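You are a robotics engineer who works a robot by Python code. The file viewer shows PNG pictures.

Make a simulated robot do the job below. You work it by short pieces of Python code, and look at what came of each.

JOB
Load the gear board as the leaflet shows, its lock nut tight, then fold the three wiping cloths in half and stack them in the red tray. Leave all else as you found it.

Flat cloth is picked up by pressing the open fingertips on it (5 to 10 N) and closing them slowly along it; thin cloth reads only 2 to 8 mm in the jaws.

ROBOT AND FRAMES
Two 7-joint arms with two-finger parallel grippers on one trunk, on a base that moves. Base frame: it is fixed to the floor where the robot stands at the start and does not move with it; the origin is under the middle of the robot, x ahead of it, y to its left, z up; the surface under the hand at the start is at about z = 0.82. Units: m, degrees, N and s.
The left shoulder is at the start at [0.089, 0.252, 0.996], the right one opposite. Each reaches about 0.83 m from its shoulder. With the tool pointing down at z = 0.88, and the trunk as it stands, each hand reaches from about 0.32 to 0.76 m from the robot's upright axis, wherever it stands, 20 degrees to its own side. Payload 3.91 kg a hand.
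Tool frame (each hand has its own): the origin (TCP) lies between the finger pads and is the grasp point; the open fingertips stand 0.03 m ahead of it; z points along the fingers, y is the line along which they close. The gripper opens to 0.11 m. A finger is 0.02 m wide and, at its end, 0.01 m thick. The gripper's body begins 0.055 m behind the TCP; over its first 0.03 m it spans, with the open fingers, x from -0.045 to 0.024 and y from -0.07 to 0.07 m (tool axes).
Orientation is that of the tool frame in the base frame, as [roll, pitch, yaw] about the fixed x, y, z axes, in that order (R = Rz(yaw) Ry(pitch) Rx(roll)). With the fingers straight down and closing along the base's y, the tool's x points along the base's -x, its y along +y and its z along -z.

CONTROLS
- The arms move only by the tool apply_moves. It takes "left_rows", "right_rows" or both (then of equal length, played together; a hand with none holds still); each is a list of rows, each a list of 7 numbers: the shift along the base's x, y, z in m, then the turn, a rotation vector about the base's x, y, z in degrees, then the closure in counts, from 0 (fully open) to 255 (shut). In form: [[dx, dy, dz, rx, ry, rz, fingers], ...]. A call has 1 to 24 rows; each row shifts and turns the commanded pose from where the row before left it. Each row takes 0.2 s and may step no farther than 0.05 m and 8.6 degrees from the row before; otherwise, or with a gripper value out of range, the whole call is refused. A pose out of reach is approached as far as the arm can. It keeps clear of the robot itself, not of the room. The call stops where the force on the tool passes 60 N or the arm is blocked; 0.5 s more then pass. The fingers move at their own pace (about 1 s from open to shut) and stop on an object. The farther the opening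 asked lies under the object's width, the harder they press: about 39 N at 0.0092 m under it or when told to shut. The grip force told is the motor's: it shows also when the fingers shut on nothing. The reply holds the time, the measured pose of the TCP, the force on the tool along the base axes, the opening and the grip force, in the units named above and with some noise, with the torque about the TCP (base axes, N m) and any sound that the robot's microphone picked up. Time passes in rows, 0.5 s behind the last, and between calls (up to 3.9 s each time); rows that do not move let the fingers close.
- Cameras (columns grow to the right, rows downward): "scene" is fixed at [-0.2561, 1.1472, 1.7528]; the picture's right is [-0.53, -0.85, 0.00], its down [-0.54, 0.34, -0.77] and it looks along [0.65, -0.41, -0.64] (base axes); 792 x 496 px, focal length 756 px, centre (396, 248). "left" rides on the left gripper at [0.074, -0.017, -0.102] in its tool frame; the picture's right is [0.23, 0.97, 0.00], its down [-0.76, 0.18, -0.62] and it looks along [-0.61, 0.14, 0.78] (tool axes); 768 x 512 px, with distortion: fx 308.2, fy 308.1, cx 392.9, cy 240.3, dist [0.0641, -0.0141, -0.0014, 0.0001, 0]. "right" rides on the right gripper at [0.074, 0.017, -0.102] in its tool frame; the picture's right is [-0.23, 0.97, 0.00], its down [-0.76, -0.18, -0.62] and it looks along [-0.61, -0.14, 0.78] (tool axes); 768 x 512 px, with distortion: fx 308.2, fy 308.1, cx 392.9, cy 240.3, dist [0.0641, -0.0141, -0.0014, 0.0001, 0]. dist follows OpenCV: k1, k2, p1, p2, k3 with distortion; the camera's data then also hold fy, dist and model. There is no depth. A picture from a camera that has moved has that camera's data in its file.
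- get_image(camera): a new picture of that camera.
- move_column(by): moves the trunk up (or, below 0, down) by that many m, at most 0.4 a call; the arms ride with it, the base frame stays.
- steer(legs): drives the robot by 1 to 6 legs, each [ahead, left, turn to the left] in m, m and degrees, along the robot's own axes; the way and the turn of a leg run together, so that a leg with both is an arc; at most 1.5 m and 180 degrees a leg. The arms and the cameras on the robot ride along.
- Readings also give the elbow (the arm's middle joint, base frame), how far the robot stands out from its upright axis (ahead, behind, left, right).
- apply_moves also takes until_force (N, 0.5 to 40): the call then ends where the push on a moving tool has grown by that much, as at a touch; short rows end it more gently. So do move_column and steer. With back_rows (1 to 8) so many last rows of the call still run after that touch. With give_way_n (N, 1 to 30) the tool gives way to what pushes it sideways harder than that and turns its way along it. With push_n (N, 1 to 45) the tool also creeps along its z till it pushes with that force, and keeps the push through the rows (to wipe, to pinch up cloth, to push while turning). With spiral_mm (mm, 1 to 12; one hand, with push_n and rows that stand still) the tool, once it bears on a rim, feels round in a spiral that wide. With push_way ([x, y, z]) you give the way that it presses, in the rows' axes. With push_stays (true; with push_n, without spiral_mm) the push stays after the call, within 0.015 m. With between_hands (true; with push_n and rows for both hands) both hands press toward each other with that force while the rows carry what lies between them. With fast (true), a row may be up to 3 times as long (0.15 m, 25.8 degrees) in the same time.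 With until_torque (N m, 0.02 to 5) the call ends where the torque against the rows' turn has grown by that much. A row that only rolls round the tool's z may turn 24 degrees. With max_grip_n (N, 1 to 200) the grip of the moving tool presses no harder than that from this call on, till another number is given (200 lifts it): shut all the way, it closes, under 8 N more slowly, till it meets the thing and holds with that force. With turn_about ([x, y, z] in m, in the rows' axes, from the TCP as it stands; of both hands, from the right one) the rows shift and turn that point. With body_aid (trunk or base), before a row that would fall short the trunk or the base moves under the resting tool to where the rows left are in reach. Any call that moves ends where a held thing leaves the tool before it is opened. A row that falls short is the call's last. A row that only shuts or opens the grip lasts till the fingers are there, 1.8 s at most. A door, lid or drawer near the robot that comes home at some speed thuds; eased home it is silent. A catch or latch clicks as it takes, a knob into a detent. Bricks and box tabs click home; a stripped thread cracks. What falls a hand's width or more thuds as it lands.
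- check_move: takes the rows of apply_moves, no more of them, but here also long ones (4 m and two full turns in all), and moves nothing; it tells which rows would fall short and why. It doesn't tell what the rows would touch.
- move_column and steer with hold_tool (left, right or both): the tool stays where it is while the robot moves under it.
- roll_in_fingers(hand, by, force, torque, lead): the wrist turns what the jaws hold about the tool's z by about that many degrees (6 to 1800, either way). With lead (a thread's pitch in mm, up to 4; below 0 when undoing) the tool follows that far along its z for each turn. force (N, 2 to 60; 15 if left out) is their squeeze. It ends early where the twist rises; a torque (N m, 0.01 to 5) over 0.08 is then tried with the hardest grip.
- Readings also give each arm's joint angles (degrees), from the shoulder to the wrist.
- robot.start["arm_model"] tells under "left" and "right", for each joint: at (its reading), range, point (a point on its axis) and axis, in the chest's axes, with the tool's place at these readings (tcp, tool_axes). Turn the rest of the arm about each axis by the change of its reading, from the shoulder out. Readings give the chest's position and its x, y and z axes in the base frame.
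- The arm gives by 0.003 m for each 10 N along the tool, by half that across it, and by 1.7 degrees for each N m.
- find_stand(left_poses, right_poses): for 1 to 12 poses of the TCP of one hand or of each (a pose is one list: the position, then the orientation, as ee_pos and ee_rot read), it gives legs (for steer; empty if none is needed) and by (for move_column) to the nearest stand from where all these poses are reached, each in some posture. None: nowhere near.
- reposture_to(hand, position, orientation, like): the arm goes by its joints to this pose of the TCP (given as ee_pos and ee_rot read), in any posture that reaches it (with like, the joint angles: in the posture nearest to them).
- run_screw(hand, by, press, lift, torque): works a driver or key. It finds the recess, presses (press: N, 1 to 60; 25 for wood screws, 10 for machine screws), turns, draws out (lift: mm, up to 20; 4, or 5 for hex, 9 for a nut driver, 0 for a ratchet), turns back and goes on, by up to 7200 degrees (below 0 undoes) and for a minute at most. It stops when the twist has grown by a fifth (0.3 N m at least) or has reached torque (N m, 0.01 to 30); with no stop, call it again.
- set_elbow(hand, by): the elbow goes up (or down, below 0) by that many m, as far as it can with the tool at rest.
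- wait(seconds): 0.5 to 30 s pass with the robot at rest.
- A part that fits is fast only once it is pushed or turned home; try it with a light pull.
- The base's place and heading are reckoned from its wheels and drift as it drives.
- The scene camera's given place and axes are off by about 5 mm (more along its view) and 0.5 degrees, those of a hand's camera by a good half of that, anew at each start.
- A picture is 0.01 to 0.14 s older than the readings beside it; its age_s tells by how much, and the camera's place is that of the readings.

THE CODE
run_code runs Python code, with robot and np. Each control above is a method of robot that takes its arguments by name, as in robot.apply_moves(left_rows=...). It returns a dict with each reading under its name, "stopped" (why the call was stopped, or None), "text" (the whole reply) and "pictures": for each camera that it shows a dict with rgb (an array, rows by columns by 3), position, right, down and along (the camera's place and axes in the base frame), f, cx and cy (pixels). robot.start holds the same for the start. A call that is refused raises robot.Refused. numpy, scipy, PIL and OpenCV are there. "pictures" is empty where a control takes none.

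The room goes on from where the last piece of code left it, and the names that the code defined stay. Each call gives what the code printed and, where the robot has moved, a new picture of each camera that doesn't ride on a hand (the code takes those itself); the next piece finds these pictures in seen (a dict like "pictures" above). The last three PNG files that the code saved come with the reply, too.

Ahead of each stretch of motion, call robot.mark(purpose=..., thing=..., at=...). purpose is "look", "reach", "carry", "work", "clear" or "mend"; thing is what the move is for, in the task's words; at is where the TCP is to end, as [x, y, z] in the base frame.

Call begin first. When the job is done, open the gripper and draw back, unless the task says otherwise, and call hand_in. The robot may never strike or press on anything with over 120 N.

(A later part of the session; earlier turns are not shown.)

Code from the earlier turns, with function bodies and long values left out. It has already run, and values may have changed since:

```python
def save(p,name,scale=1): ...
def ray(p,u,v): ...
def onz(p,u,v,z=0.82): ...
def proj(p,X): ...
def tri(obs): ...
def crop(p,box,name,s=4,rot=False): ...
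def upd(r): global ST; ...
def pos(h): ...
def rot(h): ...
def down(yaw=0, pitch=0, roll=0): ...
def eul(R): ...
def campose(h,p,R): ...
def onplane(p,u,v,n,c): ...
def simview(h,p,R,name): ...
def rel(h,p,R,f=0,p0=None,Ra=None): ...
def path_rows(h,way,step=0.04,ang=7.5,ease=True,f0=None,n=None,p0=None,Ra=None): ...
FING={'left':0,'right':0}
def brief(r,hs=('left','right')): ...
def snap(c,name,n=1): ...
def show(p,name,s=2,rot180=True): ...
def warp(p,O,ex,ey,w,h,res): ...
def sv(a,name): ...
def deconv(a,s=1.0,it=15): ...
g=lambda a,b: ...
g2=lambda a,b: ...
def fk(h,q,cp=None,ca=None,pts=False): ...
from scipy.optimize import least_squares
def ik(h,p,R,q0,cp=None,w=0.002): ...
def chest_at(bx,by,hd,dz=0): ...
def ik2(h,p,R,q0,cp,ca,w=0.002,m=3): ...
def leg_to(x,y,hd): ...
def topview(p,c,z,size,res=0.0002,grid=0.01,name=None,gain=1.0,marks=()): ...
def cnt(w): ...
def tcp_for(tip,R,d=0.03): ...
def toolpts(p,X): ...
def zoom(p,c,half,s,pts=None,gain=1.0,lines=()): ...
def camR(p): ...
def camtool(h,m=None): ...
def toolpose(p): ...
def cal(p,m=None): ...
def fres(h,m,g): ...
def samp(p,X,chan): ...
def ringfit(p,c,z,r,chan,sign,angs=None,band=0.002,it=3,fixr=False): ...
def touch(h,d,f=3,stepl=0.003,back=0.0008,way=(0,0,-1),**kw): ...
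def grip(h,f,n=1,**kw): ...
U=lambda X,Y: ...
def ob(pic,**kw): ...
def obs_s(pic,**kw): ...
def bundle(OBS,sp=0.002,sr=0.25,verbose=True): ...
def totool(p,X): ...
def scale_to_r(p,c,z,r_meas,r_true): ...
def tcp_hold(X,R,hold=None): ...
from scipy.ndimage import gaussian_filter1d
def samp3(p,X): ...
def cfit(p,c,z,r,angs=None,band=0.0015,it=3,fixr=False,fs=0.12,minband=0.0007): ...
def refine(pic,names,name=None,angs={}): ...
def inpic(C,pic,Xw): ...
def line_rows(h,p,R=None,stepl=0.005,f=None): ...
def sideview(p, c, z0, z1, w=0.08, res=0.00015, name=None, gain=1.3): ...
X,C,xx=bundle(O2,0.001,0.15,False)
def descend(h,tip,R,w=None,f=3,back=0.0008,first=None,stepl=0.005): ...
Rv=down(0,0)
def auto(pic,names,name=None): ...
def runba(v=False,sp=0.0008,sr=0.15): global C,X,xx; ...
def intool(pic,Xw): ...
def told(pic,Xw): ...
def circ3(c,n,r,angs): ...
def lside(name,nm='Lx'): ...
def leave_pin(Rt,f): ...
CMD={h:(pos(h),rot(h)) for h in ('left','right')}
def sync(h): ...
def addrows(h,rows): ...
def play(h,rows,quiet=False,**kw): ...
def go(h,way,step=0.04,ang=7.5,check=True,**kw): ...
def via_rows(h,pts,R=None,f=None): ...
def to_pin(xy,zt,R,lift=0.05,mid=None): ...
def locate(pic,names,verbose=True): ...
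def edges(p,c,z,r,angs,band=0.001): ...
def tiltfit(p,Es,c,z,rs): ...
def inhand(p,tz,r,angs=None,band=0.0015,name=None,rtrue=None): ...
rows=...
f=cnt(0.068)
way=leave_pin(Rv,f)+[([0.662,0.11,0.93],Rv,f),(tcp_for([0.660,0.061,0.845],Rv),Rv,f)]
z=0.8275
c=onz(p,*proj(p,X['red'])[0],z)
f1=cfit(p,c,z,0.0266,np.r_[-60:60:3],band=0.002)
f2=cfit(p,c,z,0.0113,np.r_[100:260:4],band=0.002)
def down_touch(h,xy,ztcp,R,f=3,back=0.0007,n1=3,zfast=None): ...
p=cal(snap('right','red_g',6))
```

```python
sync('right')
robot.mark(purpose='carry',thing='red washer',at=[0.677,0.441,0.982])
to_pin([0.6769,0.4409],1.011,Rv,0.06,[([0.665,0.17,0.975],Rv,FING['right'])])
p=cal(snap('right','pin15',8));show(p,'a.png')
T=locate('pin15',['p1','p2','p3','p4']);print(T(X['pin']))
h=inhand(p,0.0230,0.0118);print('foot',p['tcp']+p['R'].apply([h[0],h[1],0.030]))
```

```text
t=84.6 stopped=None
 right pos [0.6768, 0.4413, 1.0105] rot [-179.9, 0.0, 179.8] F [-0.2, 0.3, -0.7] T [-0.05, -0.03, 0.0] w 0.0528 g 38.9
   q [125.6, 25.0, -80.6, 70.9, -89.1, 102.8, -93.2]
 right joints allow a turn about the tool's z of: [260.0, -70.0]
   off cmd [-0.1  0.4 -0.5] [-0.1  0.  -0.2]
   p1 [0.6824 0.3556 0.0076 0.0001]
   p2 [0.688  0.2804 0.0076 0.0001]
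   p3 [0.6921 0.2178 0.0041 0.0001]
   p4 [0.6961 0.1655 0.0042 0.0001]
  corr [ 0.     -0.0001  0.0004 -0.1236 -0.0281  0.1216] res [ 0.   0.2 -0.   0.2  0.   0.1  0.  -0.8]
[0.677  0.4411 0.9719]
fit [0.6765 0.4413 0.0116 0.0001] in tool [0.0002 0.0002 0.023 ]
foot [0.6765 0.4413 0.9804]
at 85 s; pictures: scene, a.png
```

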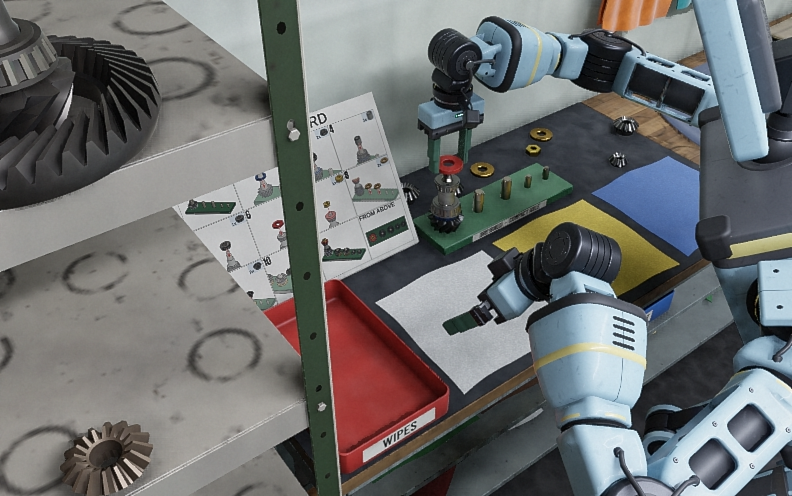

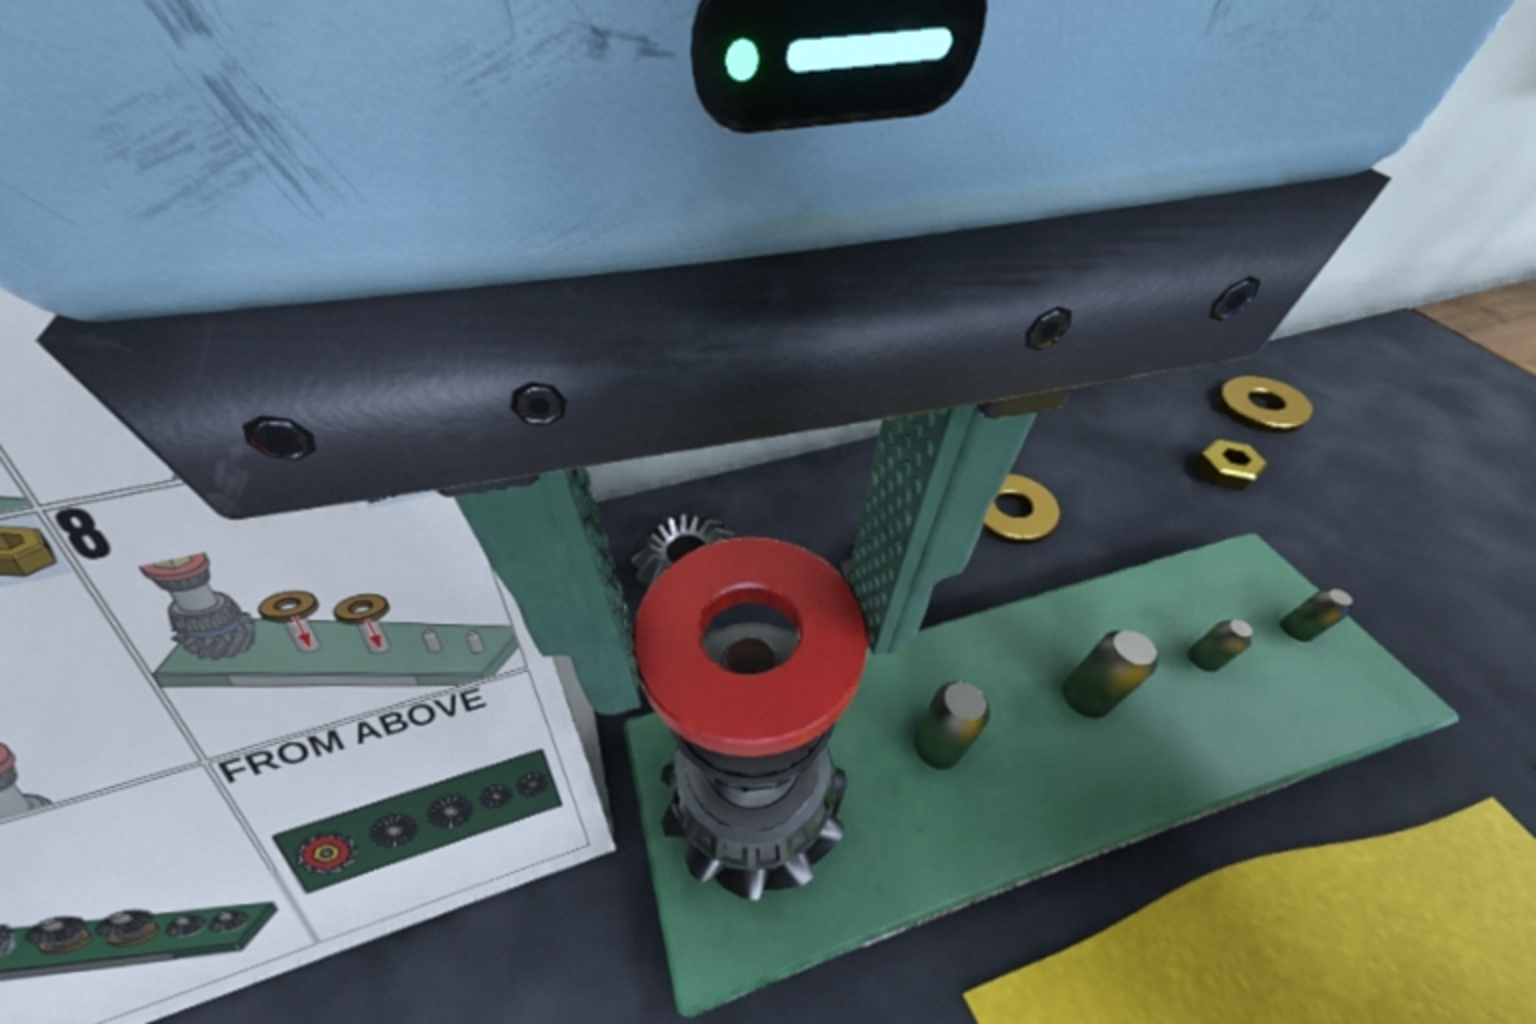

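```python
rows=via_rows('right',[([0.6772,0.4408,0.996],3),([0.6773,0.4408,0.985],3),([0.6773,0.4408,0.978],4)],Rv)
r=play('right',rows,until_force=5)
p=cal(snap('right','pin16',6));show(p,'a.png');lside('b.png');
print(cfit(p,onz(p,*proj(p,X['pin'])[0],0.972),0.972,0.006))
```

```text
t=87.3 stopped=stopped in row 10 (right hand): the force on the tool changed by as much as was asked; the commanded pose now lies on the row's line, as far along as the tool got
 right pos [0.6776, 0.4413, 0.9809] rot [-179.9, 0.1, 179.8] F [0.3, 0.0, 0.2] T [0.02, 0.01, 0.01] w 0.0528 g 39.1
   q [122.9, 25.8, -81.4, 72.5, -90.6, 100.2, -92.8]
 right joints allow a turn about the tool's z of: [260.0, -70.0] | stopped in row 10 (right hand): the force on the tool changed by as much as was asked; the commanded pose now lies on the row's line, as far along as the tool got
   off cmd [0. 0. 0.] [0. 0. 0.]
[0.6771 0.4414 0.006  0.0001]
at 87 s; pictures: scene, a.png, b.png
```

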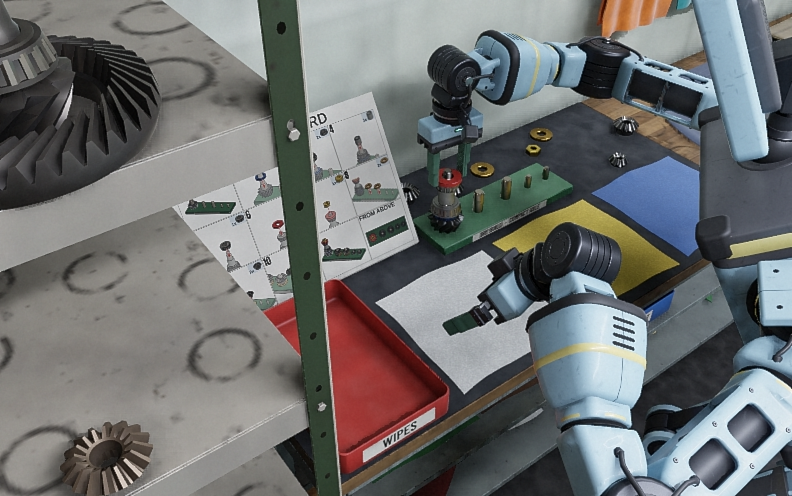

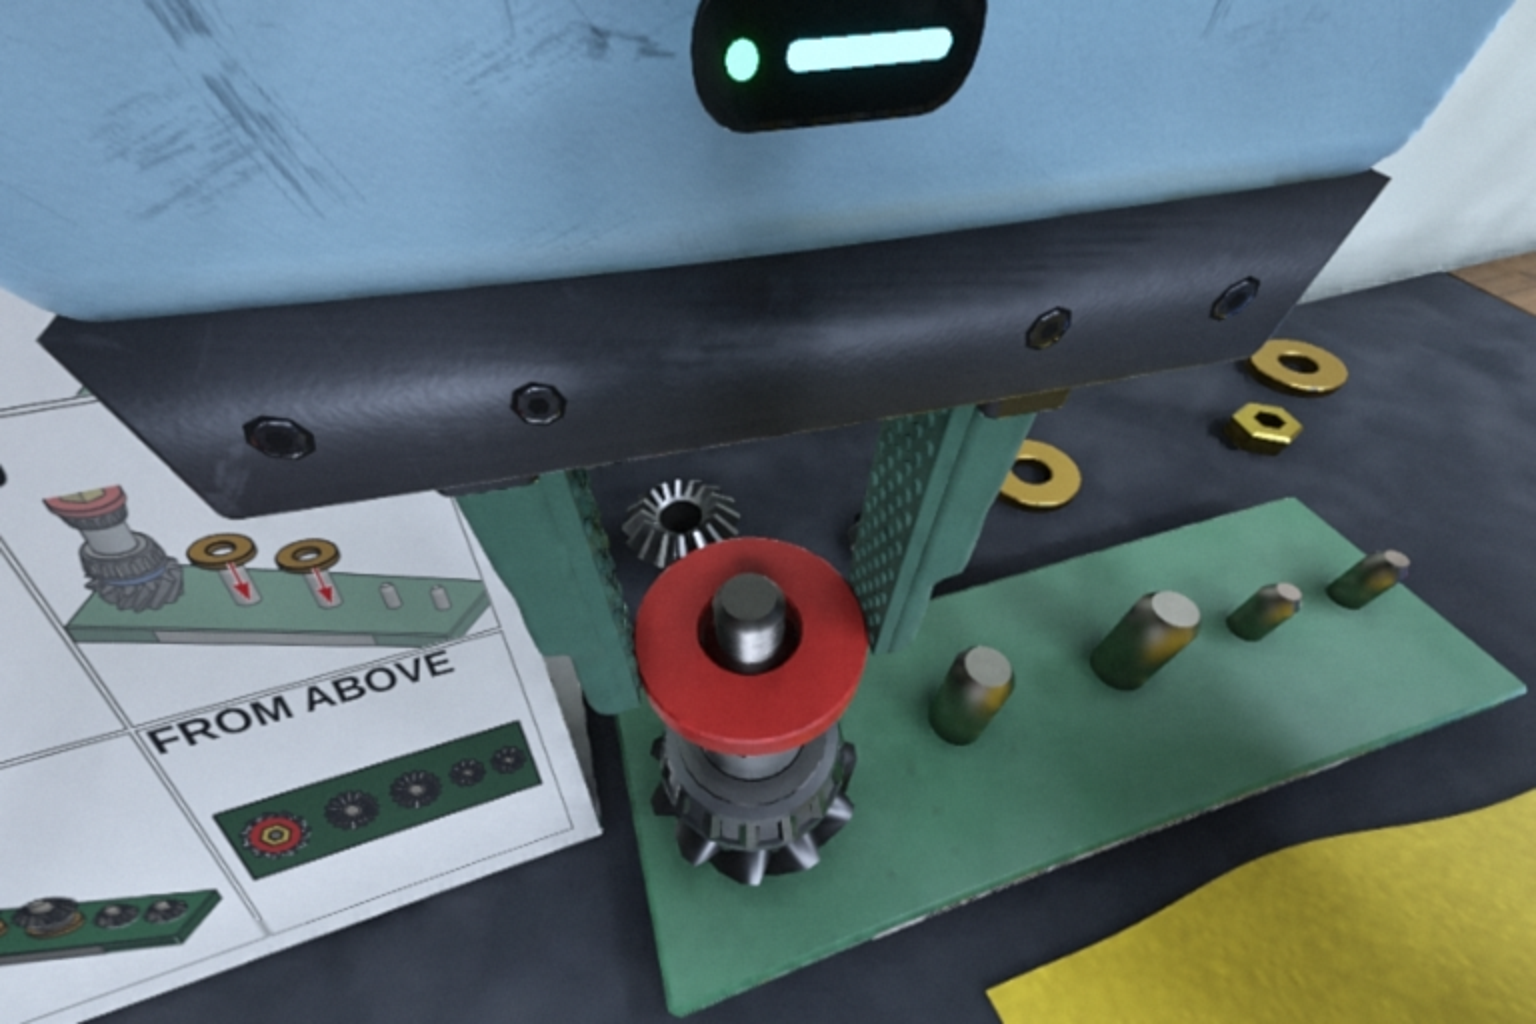

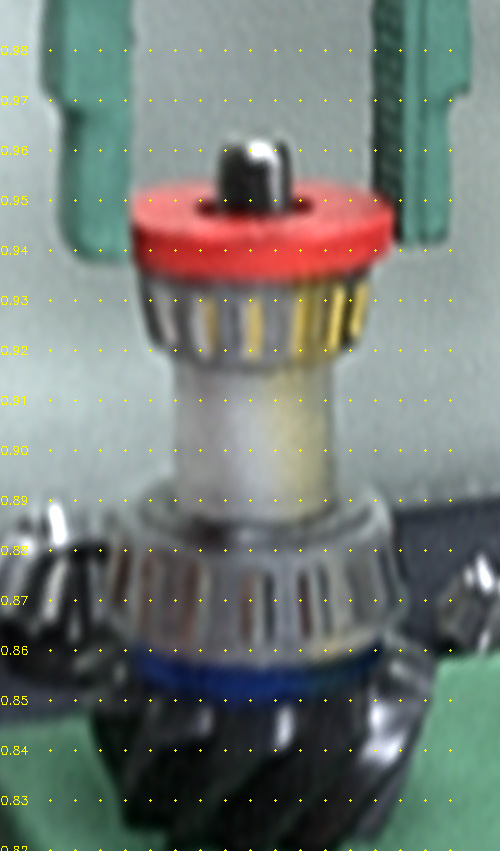

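```python
robot.mark(purpose='clear',thing='red washer',at=[0.677,0.441,1.01])
grip('right',cnt(0.068),quiet=True)
def hexfit(p,c,z,a,ang,band=0.0015,sides=range(6),it=3):
    """a: half across flats; ang: bearing of one flat's normal"""
    x=np.array([c[0],c[1],a,ang],float)
    for k in range(it):
        E=[];K=[]
        for s_ in sides:
            t=np.radians(x[3]+60*s_);n=np.array([np.cos(t),np.sin(t)]);e_=np.array([-n[1],n[0]])
            ts=np.linspace(-0.4,0.4,11)*x[2];rs=x[2]+np.arange(-band-0.0005,band+0.0005+1e-9,0.00005)
            Q=x[:2]+ts[:,None,None]*e_+rs[None,:,None]*n;Q=np.concatenate([Q,np.full(Q.shape[:2]+(1,),z)],2)
            gr=np.linalg.norm(gaussian_filter1d(samp3(p,Q),3,axis=1,order=1),axis=2)[:,10:-10];j=gr.argmax(1)
            E+=list(Q[np.arange(len(ts)),j+10,:2]);K+=[s_]*len(ts)
        E=np.array(E);K=np.array(K)
        fn=lambda y:(((E-y[:2])*np.stack([np.cos(np.radians(y[3]+60*K)),np.sin(np.radians(y[3]+60*K))],1)).sum(1)-y[2])*1000
        s=least_squares(fn,x,loss='cauchy',f_scale=0.15,x_scale=[.001,.001,.001,1]);x=s.x;band=max(band*0.6,0.0006)
    return x,np.median(np.abs(s.fun))
p=cal('sp_h');topview(p,X['nut'],0.834,0.06,0.0001,0.005,'b.png',1.3)
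f=cnt(0.048)
way=[([0.6776,0.4413,1.010],Rv,cnt(0.068)),([0.685,0.40,1.02],Rv,cnt(0.068)),([0.792,0.14,0.935],Rv,f),(tcp_for([0.8078,0.1002,0.850],Rv),Rv,f)]
robot.mark(purpose='reach',thing='lock nut',at=[0.8078,0.1002,0.852])
go('right',way,step=0.045)
p=cal(snap('right','nut_h',6));topview(p,X['nut'],0.834,0.06,0.00008,0.005,'a.png',1.3);
```

```text
t=90.5 stopped=None
 right pos [0.8078, 0.0996, 0.8799] rot [179.7, -0.2, 180.0] F [0.2, 0.4, 0.0] T [-0.06, 0.02, 0.01] w 0.0478 g 0.0
   q [110.4, 75.0, -81.7, 89.9, -92.2, 88.7, -125.0]
 right joints allow a turn about the tool's z of: [290.0, -40.0]
   off cmd [ 0.  -0.6 -0.1] [ 0.3  0.2 -0. ]
at 91 s; pictures: scene, b.png, a.png
```

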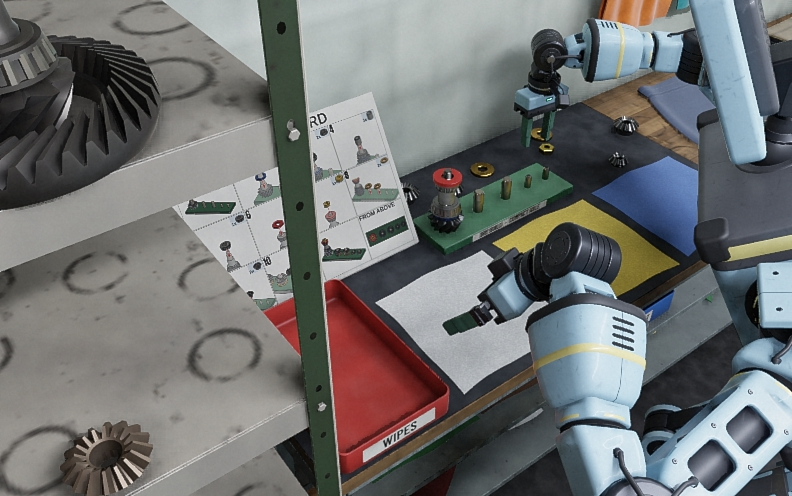

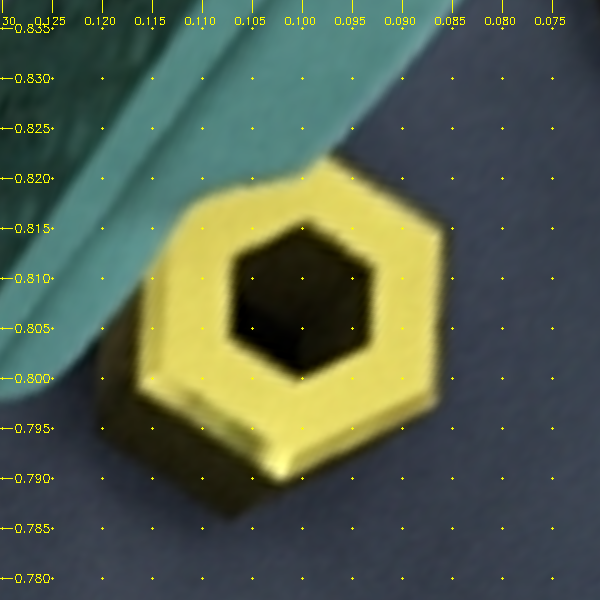

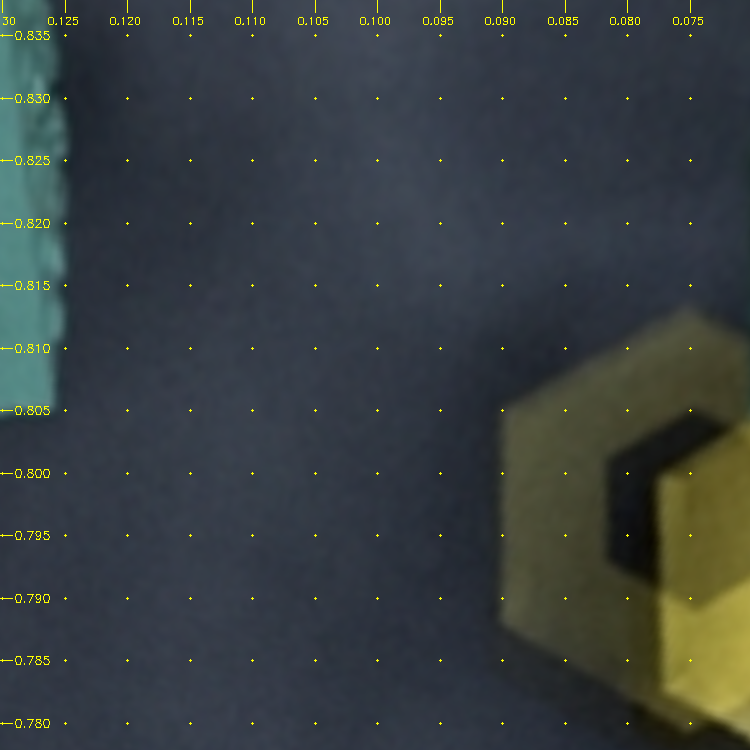

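```python
ims=[]
for i in range(4):
    p=cal(snap('right','tmp',1));print(p['age_s']);ims.append(topview(p,[0.80,0.06],0.834,0.12,0.0003,0.02,None,1.3))
sv(np.concatenate(ims,1),'a.png');show(p,'b.png')
```

```text
0.043
0.043
0.043
0.043
at 91 s; pictures: a.png, b.png
```

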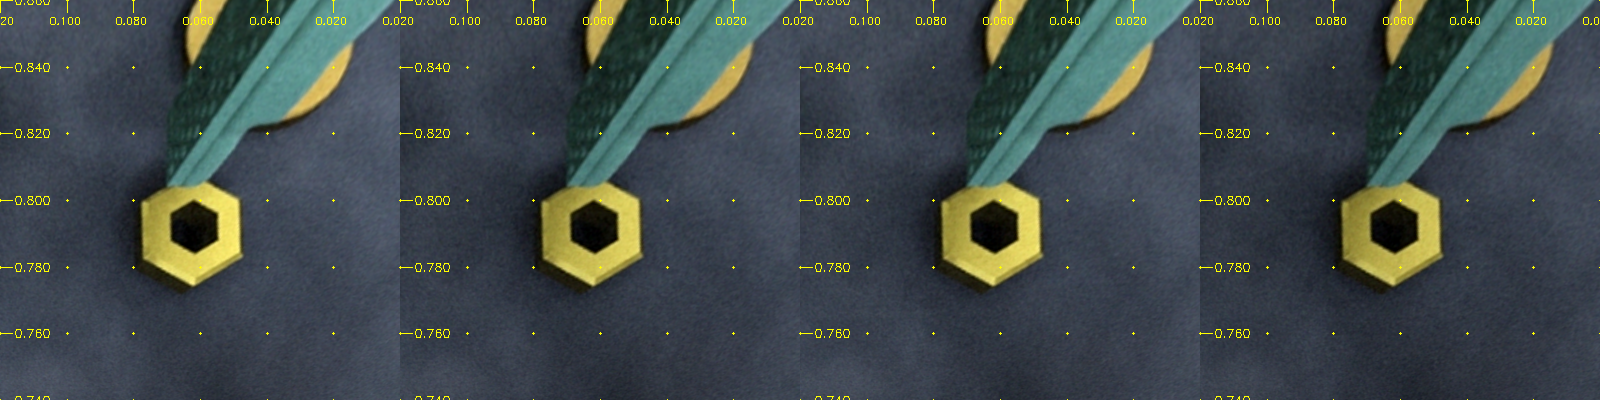

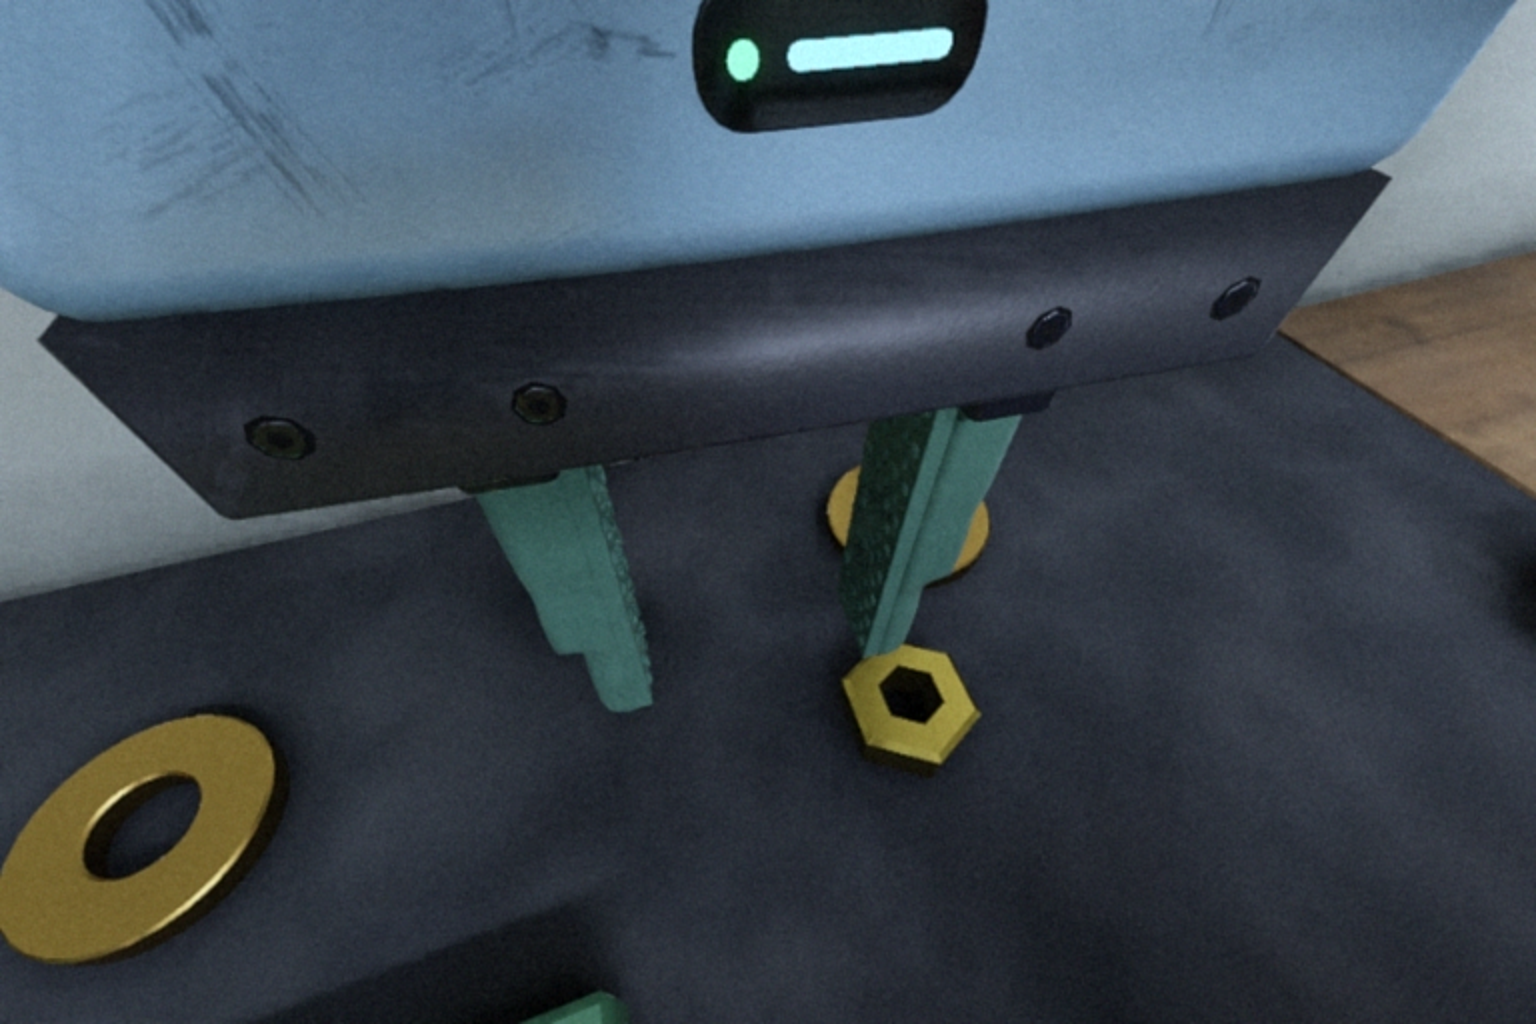

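```python
p=cal(snap('right','nut_h',6))
for z in (0.832,0.834,0.836):
    c=onz(p,*U(912,694),z)
    print(z,hexfit(p,c,z,0.007,90),hexfit(p,c,z,0.015,90,band=0.001,sides=[0,3,4]))
topview(p,c,0.834,0.05,0.00007,0.005,'a.png',1.6);
```

```text
0.832 (array([ 0.7928,  0.0612,  0.0072, 90.6666]), np.float64(0.049853555842116135)) (array([ 0.7921,  0.0621,  0.0148, 91.397 ]), np.float64(0.04986702640711639))
0.834 (array([ 0.7921,  0.0619,  0.0071, 90.6165]), np.float64(0.04708922267402174)) (array([ 0.7913,  0.0628,  0.0146, 91.3164]), np.float64(0.04317175844289513))
0.836 (array([ 0.7913,  0.0626,  0.007 , 90.6412]), np.float64(0.04944104933498261)) (array([ 0.7906,  0.0636,  0.0144, 91.544 ]), np.float64(0.02970905492712811))
at 91 s; pictures: a.png
```

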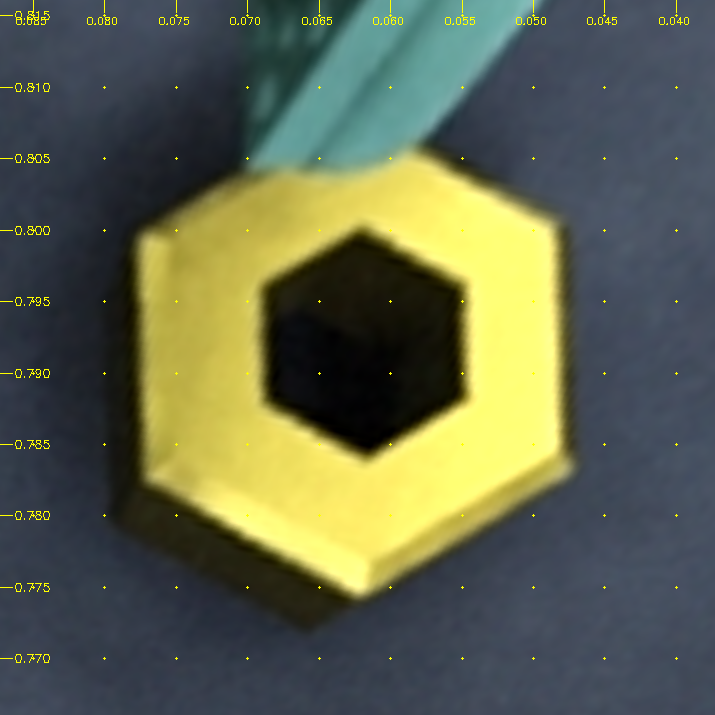

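```python
Rn=down(0.6,0)
robot.mark(purpose='reach',thing='lock nut',at=[0.7925,0.062,0.8525])
go('right',[([0.796,0.068,0.876],Rn,cnt(0.048)),([0.7926,0.0620,0.8685],Rn,cnt(0.048))],step=0.02)
p=cal(snap('right','nut_h2',5));z=0.834
hx=hexfit(p,[0.7921,0.0619],z,0.0071,90.6,band=0.002);print(hx)
topview(p,[0.7921,0.0619],z,0.06,0.0001,0.005,'a.png',1.6);
```

```text
t=91.7 stopped=None
 right pos [0.7919, 0.0616, 0.8681] rot [179.8, -0.2, -179.0] F [0.0, 0.1, -0.2] T [-0.02, -0.01, 0.0] w 0.0478 g 0.1
   q [107.8, 81.6, -81.8, 95.1, -91.9, 86.0, -127.3]
 right joints allow a turn about the tool's z of: [300.0, -40.0]
   off cmd [-0.7 -0.4 -0.4] [0.2 0.2 0.4]
(array([ 0.7908,  0.0603,  0.0059, 93.919 ]), np.float64(0.3293973097858267))
at 92 s; pictures: scene, a.png
```

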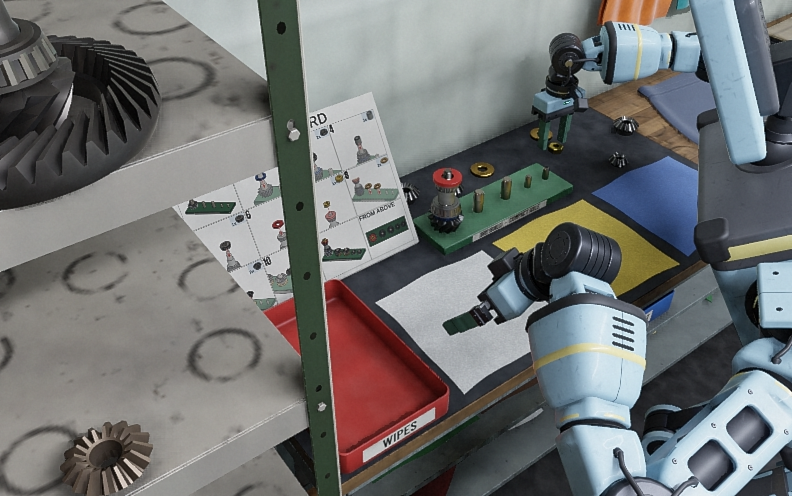

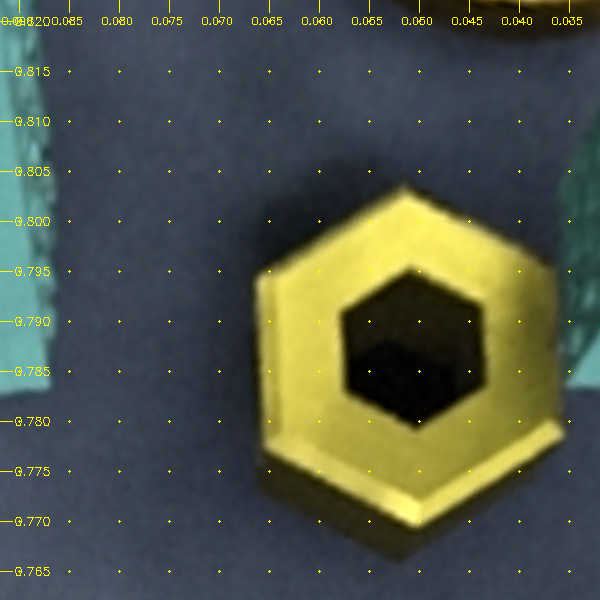

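```python
p=cal('nut_h2');print(hexfit(p,[0.7873,0.0505],0.834,0.0071,92,band=0.0015))
r=upd(robot.wait(seconds=0.6));brief(r,('right',))
p=cal(snap('right','nut_h3',5));hx=hexfit(p,[0.7873,0.0505],0.834,0.0071,92,band=0.0015);print(hx)
topview(p,[0.7873,0.0505],0.834,0.06,0.0001,0.005,'a.png',1.6);
```

```text
(array([ 0.7873,  0.0506,  0.0071, 92.8609]), np.float64(0.051361069894214316))
t=92.3 stopped=None
 right pos [0.792, 0.0617, 0.8683] rot [179.8, -0.2, -179.1] F [0.1, 0.3, -0.3] T [-0.04, 0.01, 0.0] w 0.0478 g 0.1
   q [107.9, 81.6, -81.8, 95.0, -91.9, 86.0, -127.3]
 
(array([ 0.7872,  0.0506,  0.0071, 92.3177]), np.float64(0.046118348144394763))
at 92 s; pictures: scene, a.png
```

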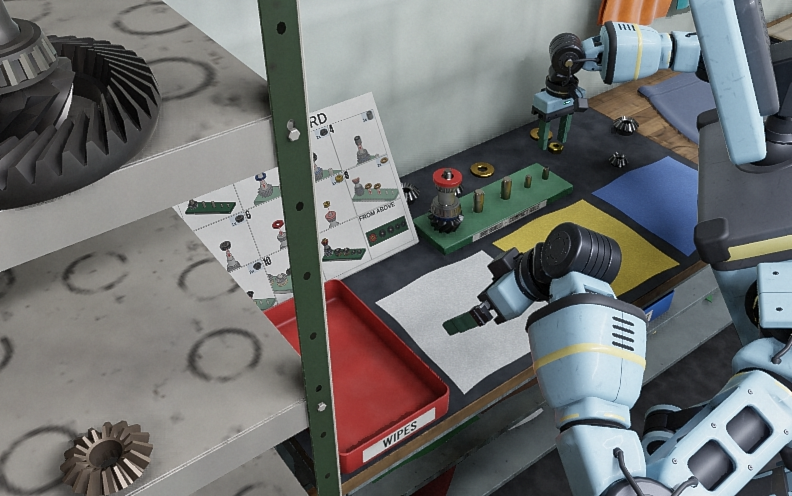

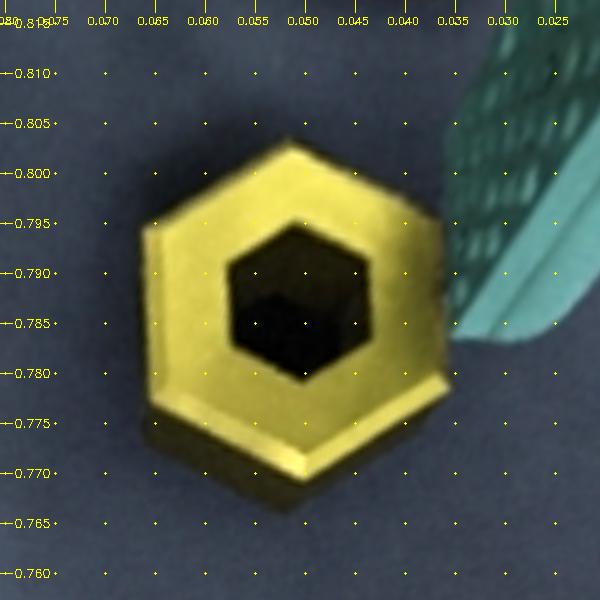

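```python
sync('right');Rn=down(2.5,0)
rows=via_rows('right',[([0.7878,0.0515,0.8672],2),([0.7874,0.0506,0.862],1),([0.7874,0.0506,0.8525],2)],Rn)
play('right',rows,until_force=4)
grip('right',cnt(0.016))
p=cal(snap('right','nut_g',6))
for z in (0.833,0.834,0.835):
    hx=hexfit(p,onz(p,*proj(p,[0.7874,0.0506,0.834])[0],z),z,0.0071,92.5,band=0.0015);print(z,hx,totool(p,np.r_[hx[0][:2],z]))
topview(p,[0.7873,0.0505],0.834,0.06,0.0001,0.005,'a.png',1.6);
```

```text
t=93.7 stopped=None
 right pos [0.7877, 0.0502, 0.8525] rot [179.8, -0.2, -177.7] F [-0.2, 0.4, 0.1] T [-0.06, -0.03, 0.0] w 0.0478 g 0.1
   q [105.8, 83.2, -82.5, 95.8, -92.1, 83.3, -129.4]
 right joints allow a turn about the tool's z of: [300.0, -40.0]
   off cmd [ 0.3 -0.4  0. ] [ 0.19  0.21 -0.2 ]
t=94.3 stopped=None
 right pos [0.7877, 0.0502, 0.8526] rot [179.8, -0.2, -177.7] F [-0.1, 0.5, 0.1] T [-0.04, -0.03, 0.01] w 0.0331 g 38.8
   q [105.8, 83.2, -82.5, 95.8, -92.1, 83.3, -129.4]
 right joints allow a turn about the tool's z of: [300.0, -40.0]
   off cmd [ 0.3 -0.4  0.1] [ 0.19  0.21 -0.2 ]
0.833 (array([ 0.7881,  0.0502,  0.0071, 92.1579]), np.float64(0.05257789155310591)) [-0.0004  0.0001  0.0196]
0.834 (array([ 0.7875,  0.0504,  0.0071, 92.1505]), np.float64(0.055283546282524146)) [0.0001 0.0002 0.0186]
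0.835 (array([ 0.787 ,  0.0505,  0.007 , 92.1306]), np.float64(0.052537070071017634)) [0.0007 0.0003 0.0176]
at 94 s; pictures: scene, a.png
```

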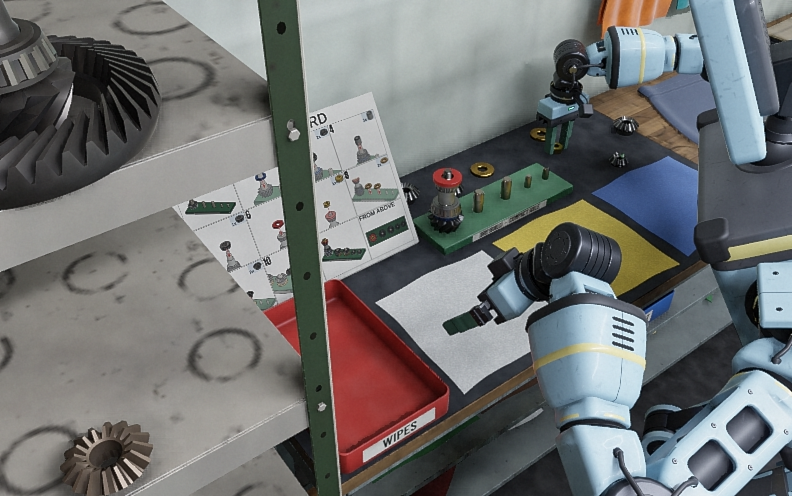

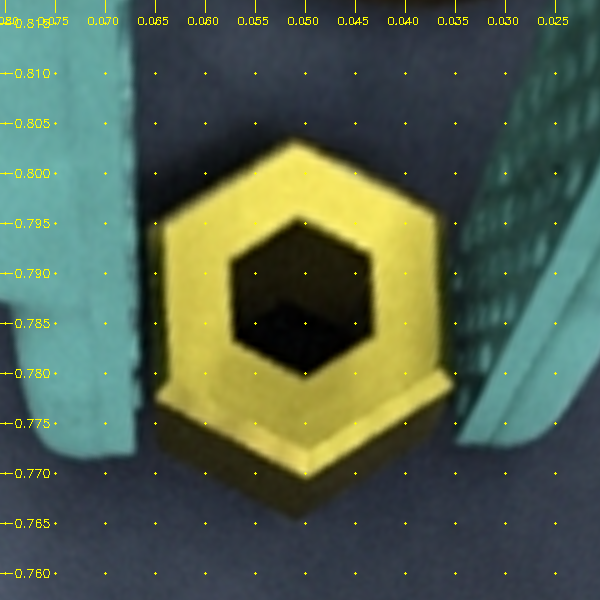

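```python
sync('right')
robot.mark(purpose='carry',thing='lock nut',at=[0.677,0.441,1.003])
to_pin([0.677,0.4410],1.012,Rv,0.06,[([0.75,0.18,0.98],Rv,FING['right'])])
p=cal(snap('right','pin17',8));show(p,'a.png')
T=locate('pin17',['p1','p2','p3','p4']);print(T(X['pin']))
c=p['tcp']+p['R'].apply([0,0,0.0186]);hx=hexfit(p,c,c[2],0.0071,90,band=0.001);h=totool(p,np.r_[hx[0][:2],c[2]]);print(hx,h,'foot',p['tcp']+p['R'].apply([h[0],h[1],0.0326]))
```

```text
t=97.5 stopped=None
 right pos [0.6766, 0.4425, 1.0117] rot [-179.9, 0.2, -179.8] F [0.1, -0.3, -0.7] T [0.04, 0.01, 0.0] w 0.0331 g 38.7
   q [129.0, 25.0, -84.5, 70.5, -85.8, 101.3, -93.7]
 right joints allow a turn about the tool's z of: [260.0, -70.0]
   off cmd [-0.4  1.5 -0.3] [-0.1 -0.2  0.2]
   p1 [0.6823 0.3557 0.0076 0.0001]
   p2 [0.688  0.2805 0.0076 0.0001]
   p3 [0.692  0.2181 0.004  0.0001]
   p4 [0.696  0.1659 0.0041 0.0001]
  corr [ 0.0001 -0.0001  0.0004 -0.0861 -0.0291  0.1051] res [-0.1  0.2  0.1 -0.  -0.   0.2 -0.1 -0.6]
[0.677  0.4412 0.9719]
(array([ 0.6764,  0.4427,  0.0071, 90.3899]), np.float64(0.049956326204177254)) [0.0001 0.0003 0.0186] foot [0.6765 0.4426 0.9793]
at 98 s; pictures: scene, a.png
```

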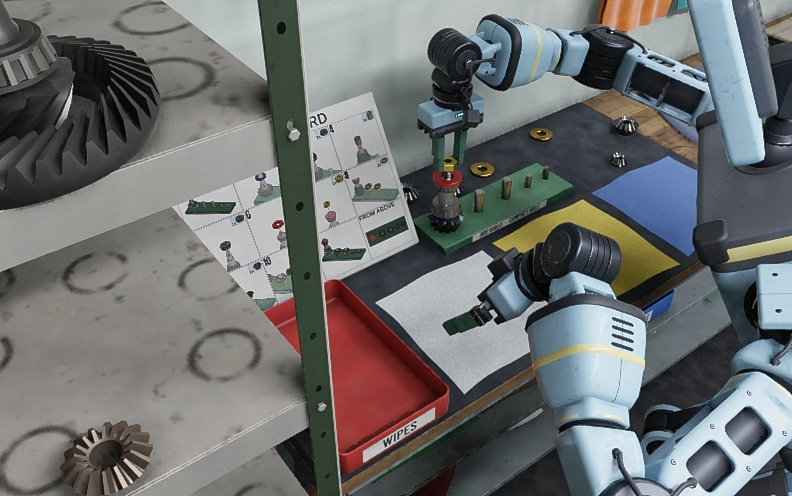

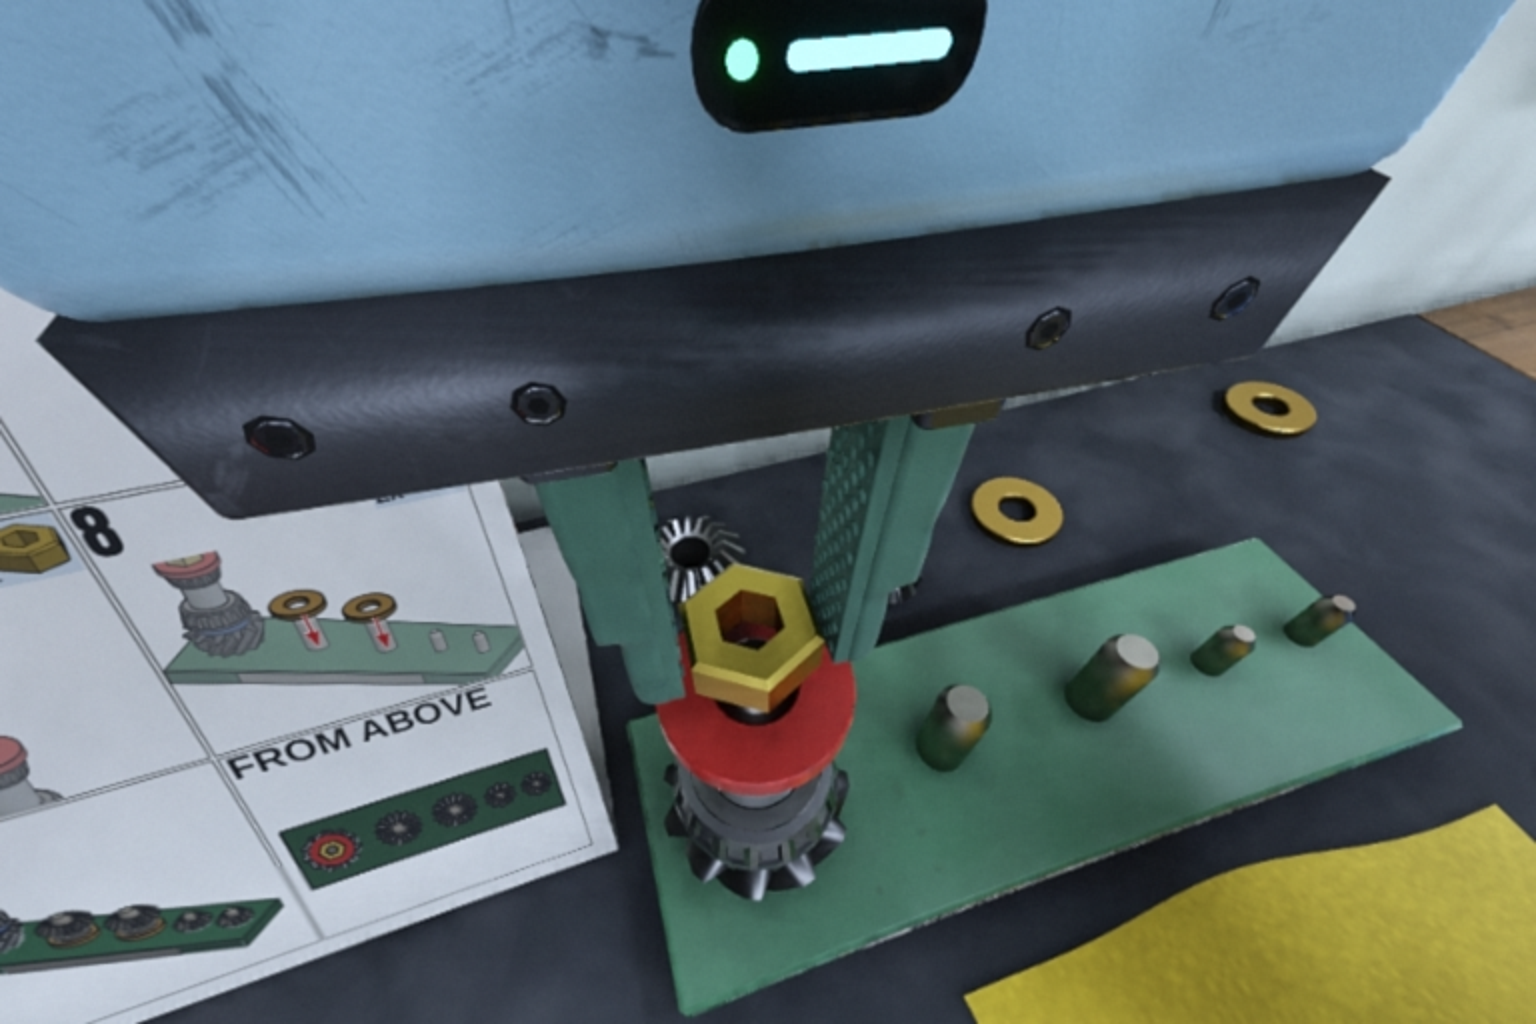

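```python
F=FING['right']
play('right',[[0.0002,-0.0005,-0.003,0,0,0,F],[0.0001,-0.0003,-0.0025,0,0,0,F]])
p=cal(snap('right','pin18',6));T=locate('pin18',['p1','p2','p3','p4'],False);print(T(X['pin']),'foot',p['tcp']+p['R'].apply([h[0],h[1],0.0326]))
```

```text
t=98.2 stopped=None
 right pos [0.6772, 0.4409, 1.0063] rot [-179.9, 0.2, -179.7] F [0.1, 0.3, -0.8] T [-0.03, 0.01, 0.0] w 0.0331 g 39.4
   q [128.5, 25.5, -84.6, 71.3, -86.1, 100.8, -93.5]
 right joints allow a turn about the tool's z of: [260.0, -70.0]
   off cmd [-0.1  0.7 -0.2] [-0.1 -0.2  0.3]
[0.6769 0.4414 0.9719] foot [0.6771 0.4411 0.9737]
at 98 s; pictures: scene
```

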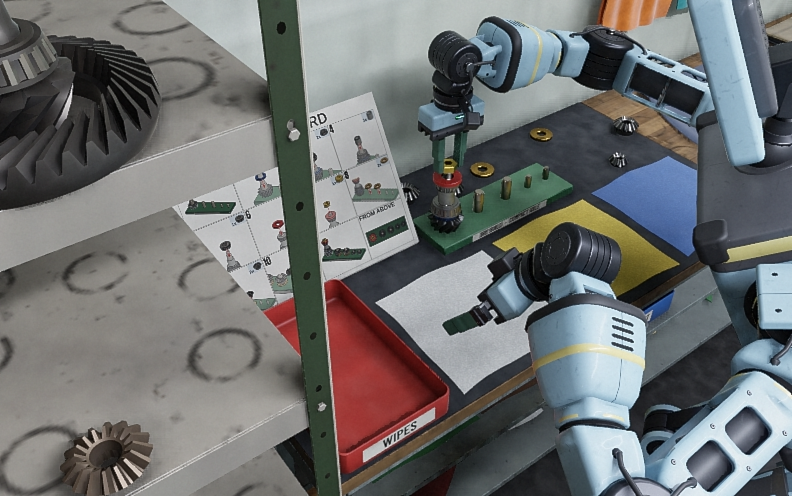

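```python
sync('right')
robot.mark(purpose='work',thing='lock nut',at=[0.677,0.441,0.991])
rows=[[-0.0001,0.0003,-0.0015,0,0.1,0,F],[0,0,-0.0015,0,0.1,0,F]]+[[0,0,-0.0015,0,0,0,F]]*10
r=play('right',rows,until_force=4)
p=cal(snap('right','pin19',4));show(p,'a.png');lside('b.png');
```

```text
t=100.4 stopped=stopped in row 8 (right hand): the force on the tool changed by as much as was asked; the commanded pose now lies on the row's line, as far along as the tool got
 right pos [0.6773, 0.4413, 0.9982] rot [-179.9, 0.1, -179.8] F [0.2, 0.2, 0.1] T [0.0, 0.03, 0.01] w 0.0331 g 39.7
   q [127.7, 25.6, -84.8, 71.6, -86.5, 100.1, -93.4]
 right joints allow a turn about the tool's z of: [260.0, -70.0] | stopped in row 8 (right hand): the force on the tool changed by as much as was asked; the commanded pose now lies on the row's line, as far along as the tool got
   off cmd [0. 0. 0.] [0. 0. 0.]
at 100 s; pictures: scene, a.png, b.png
```

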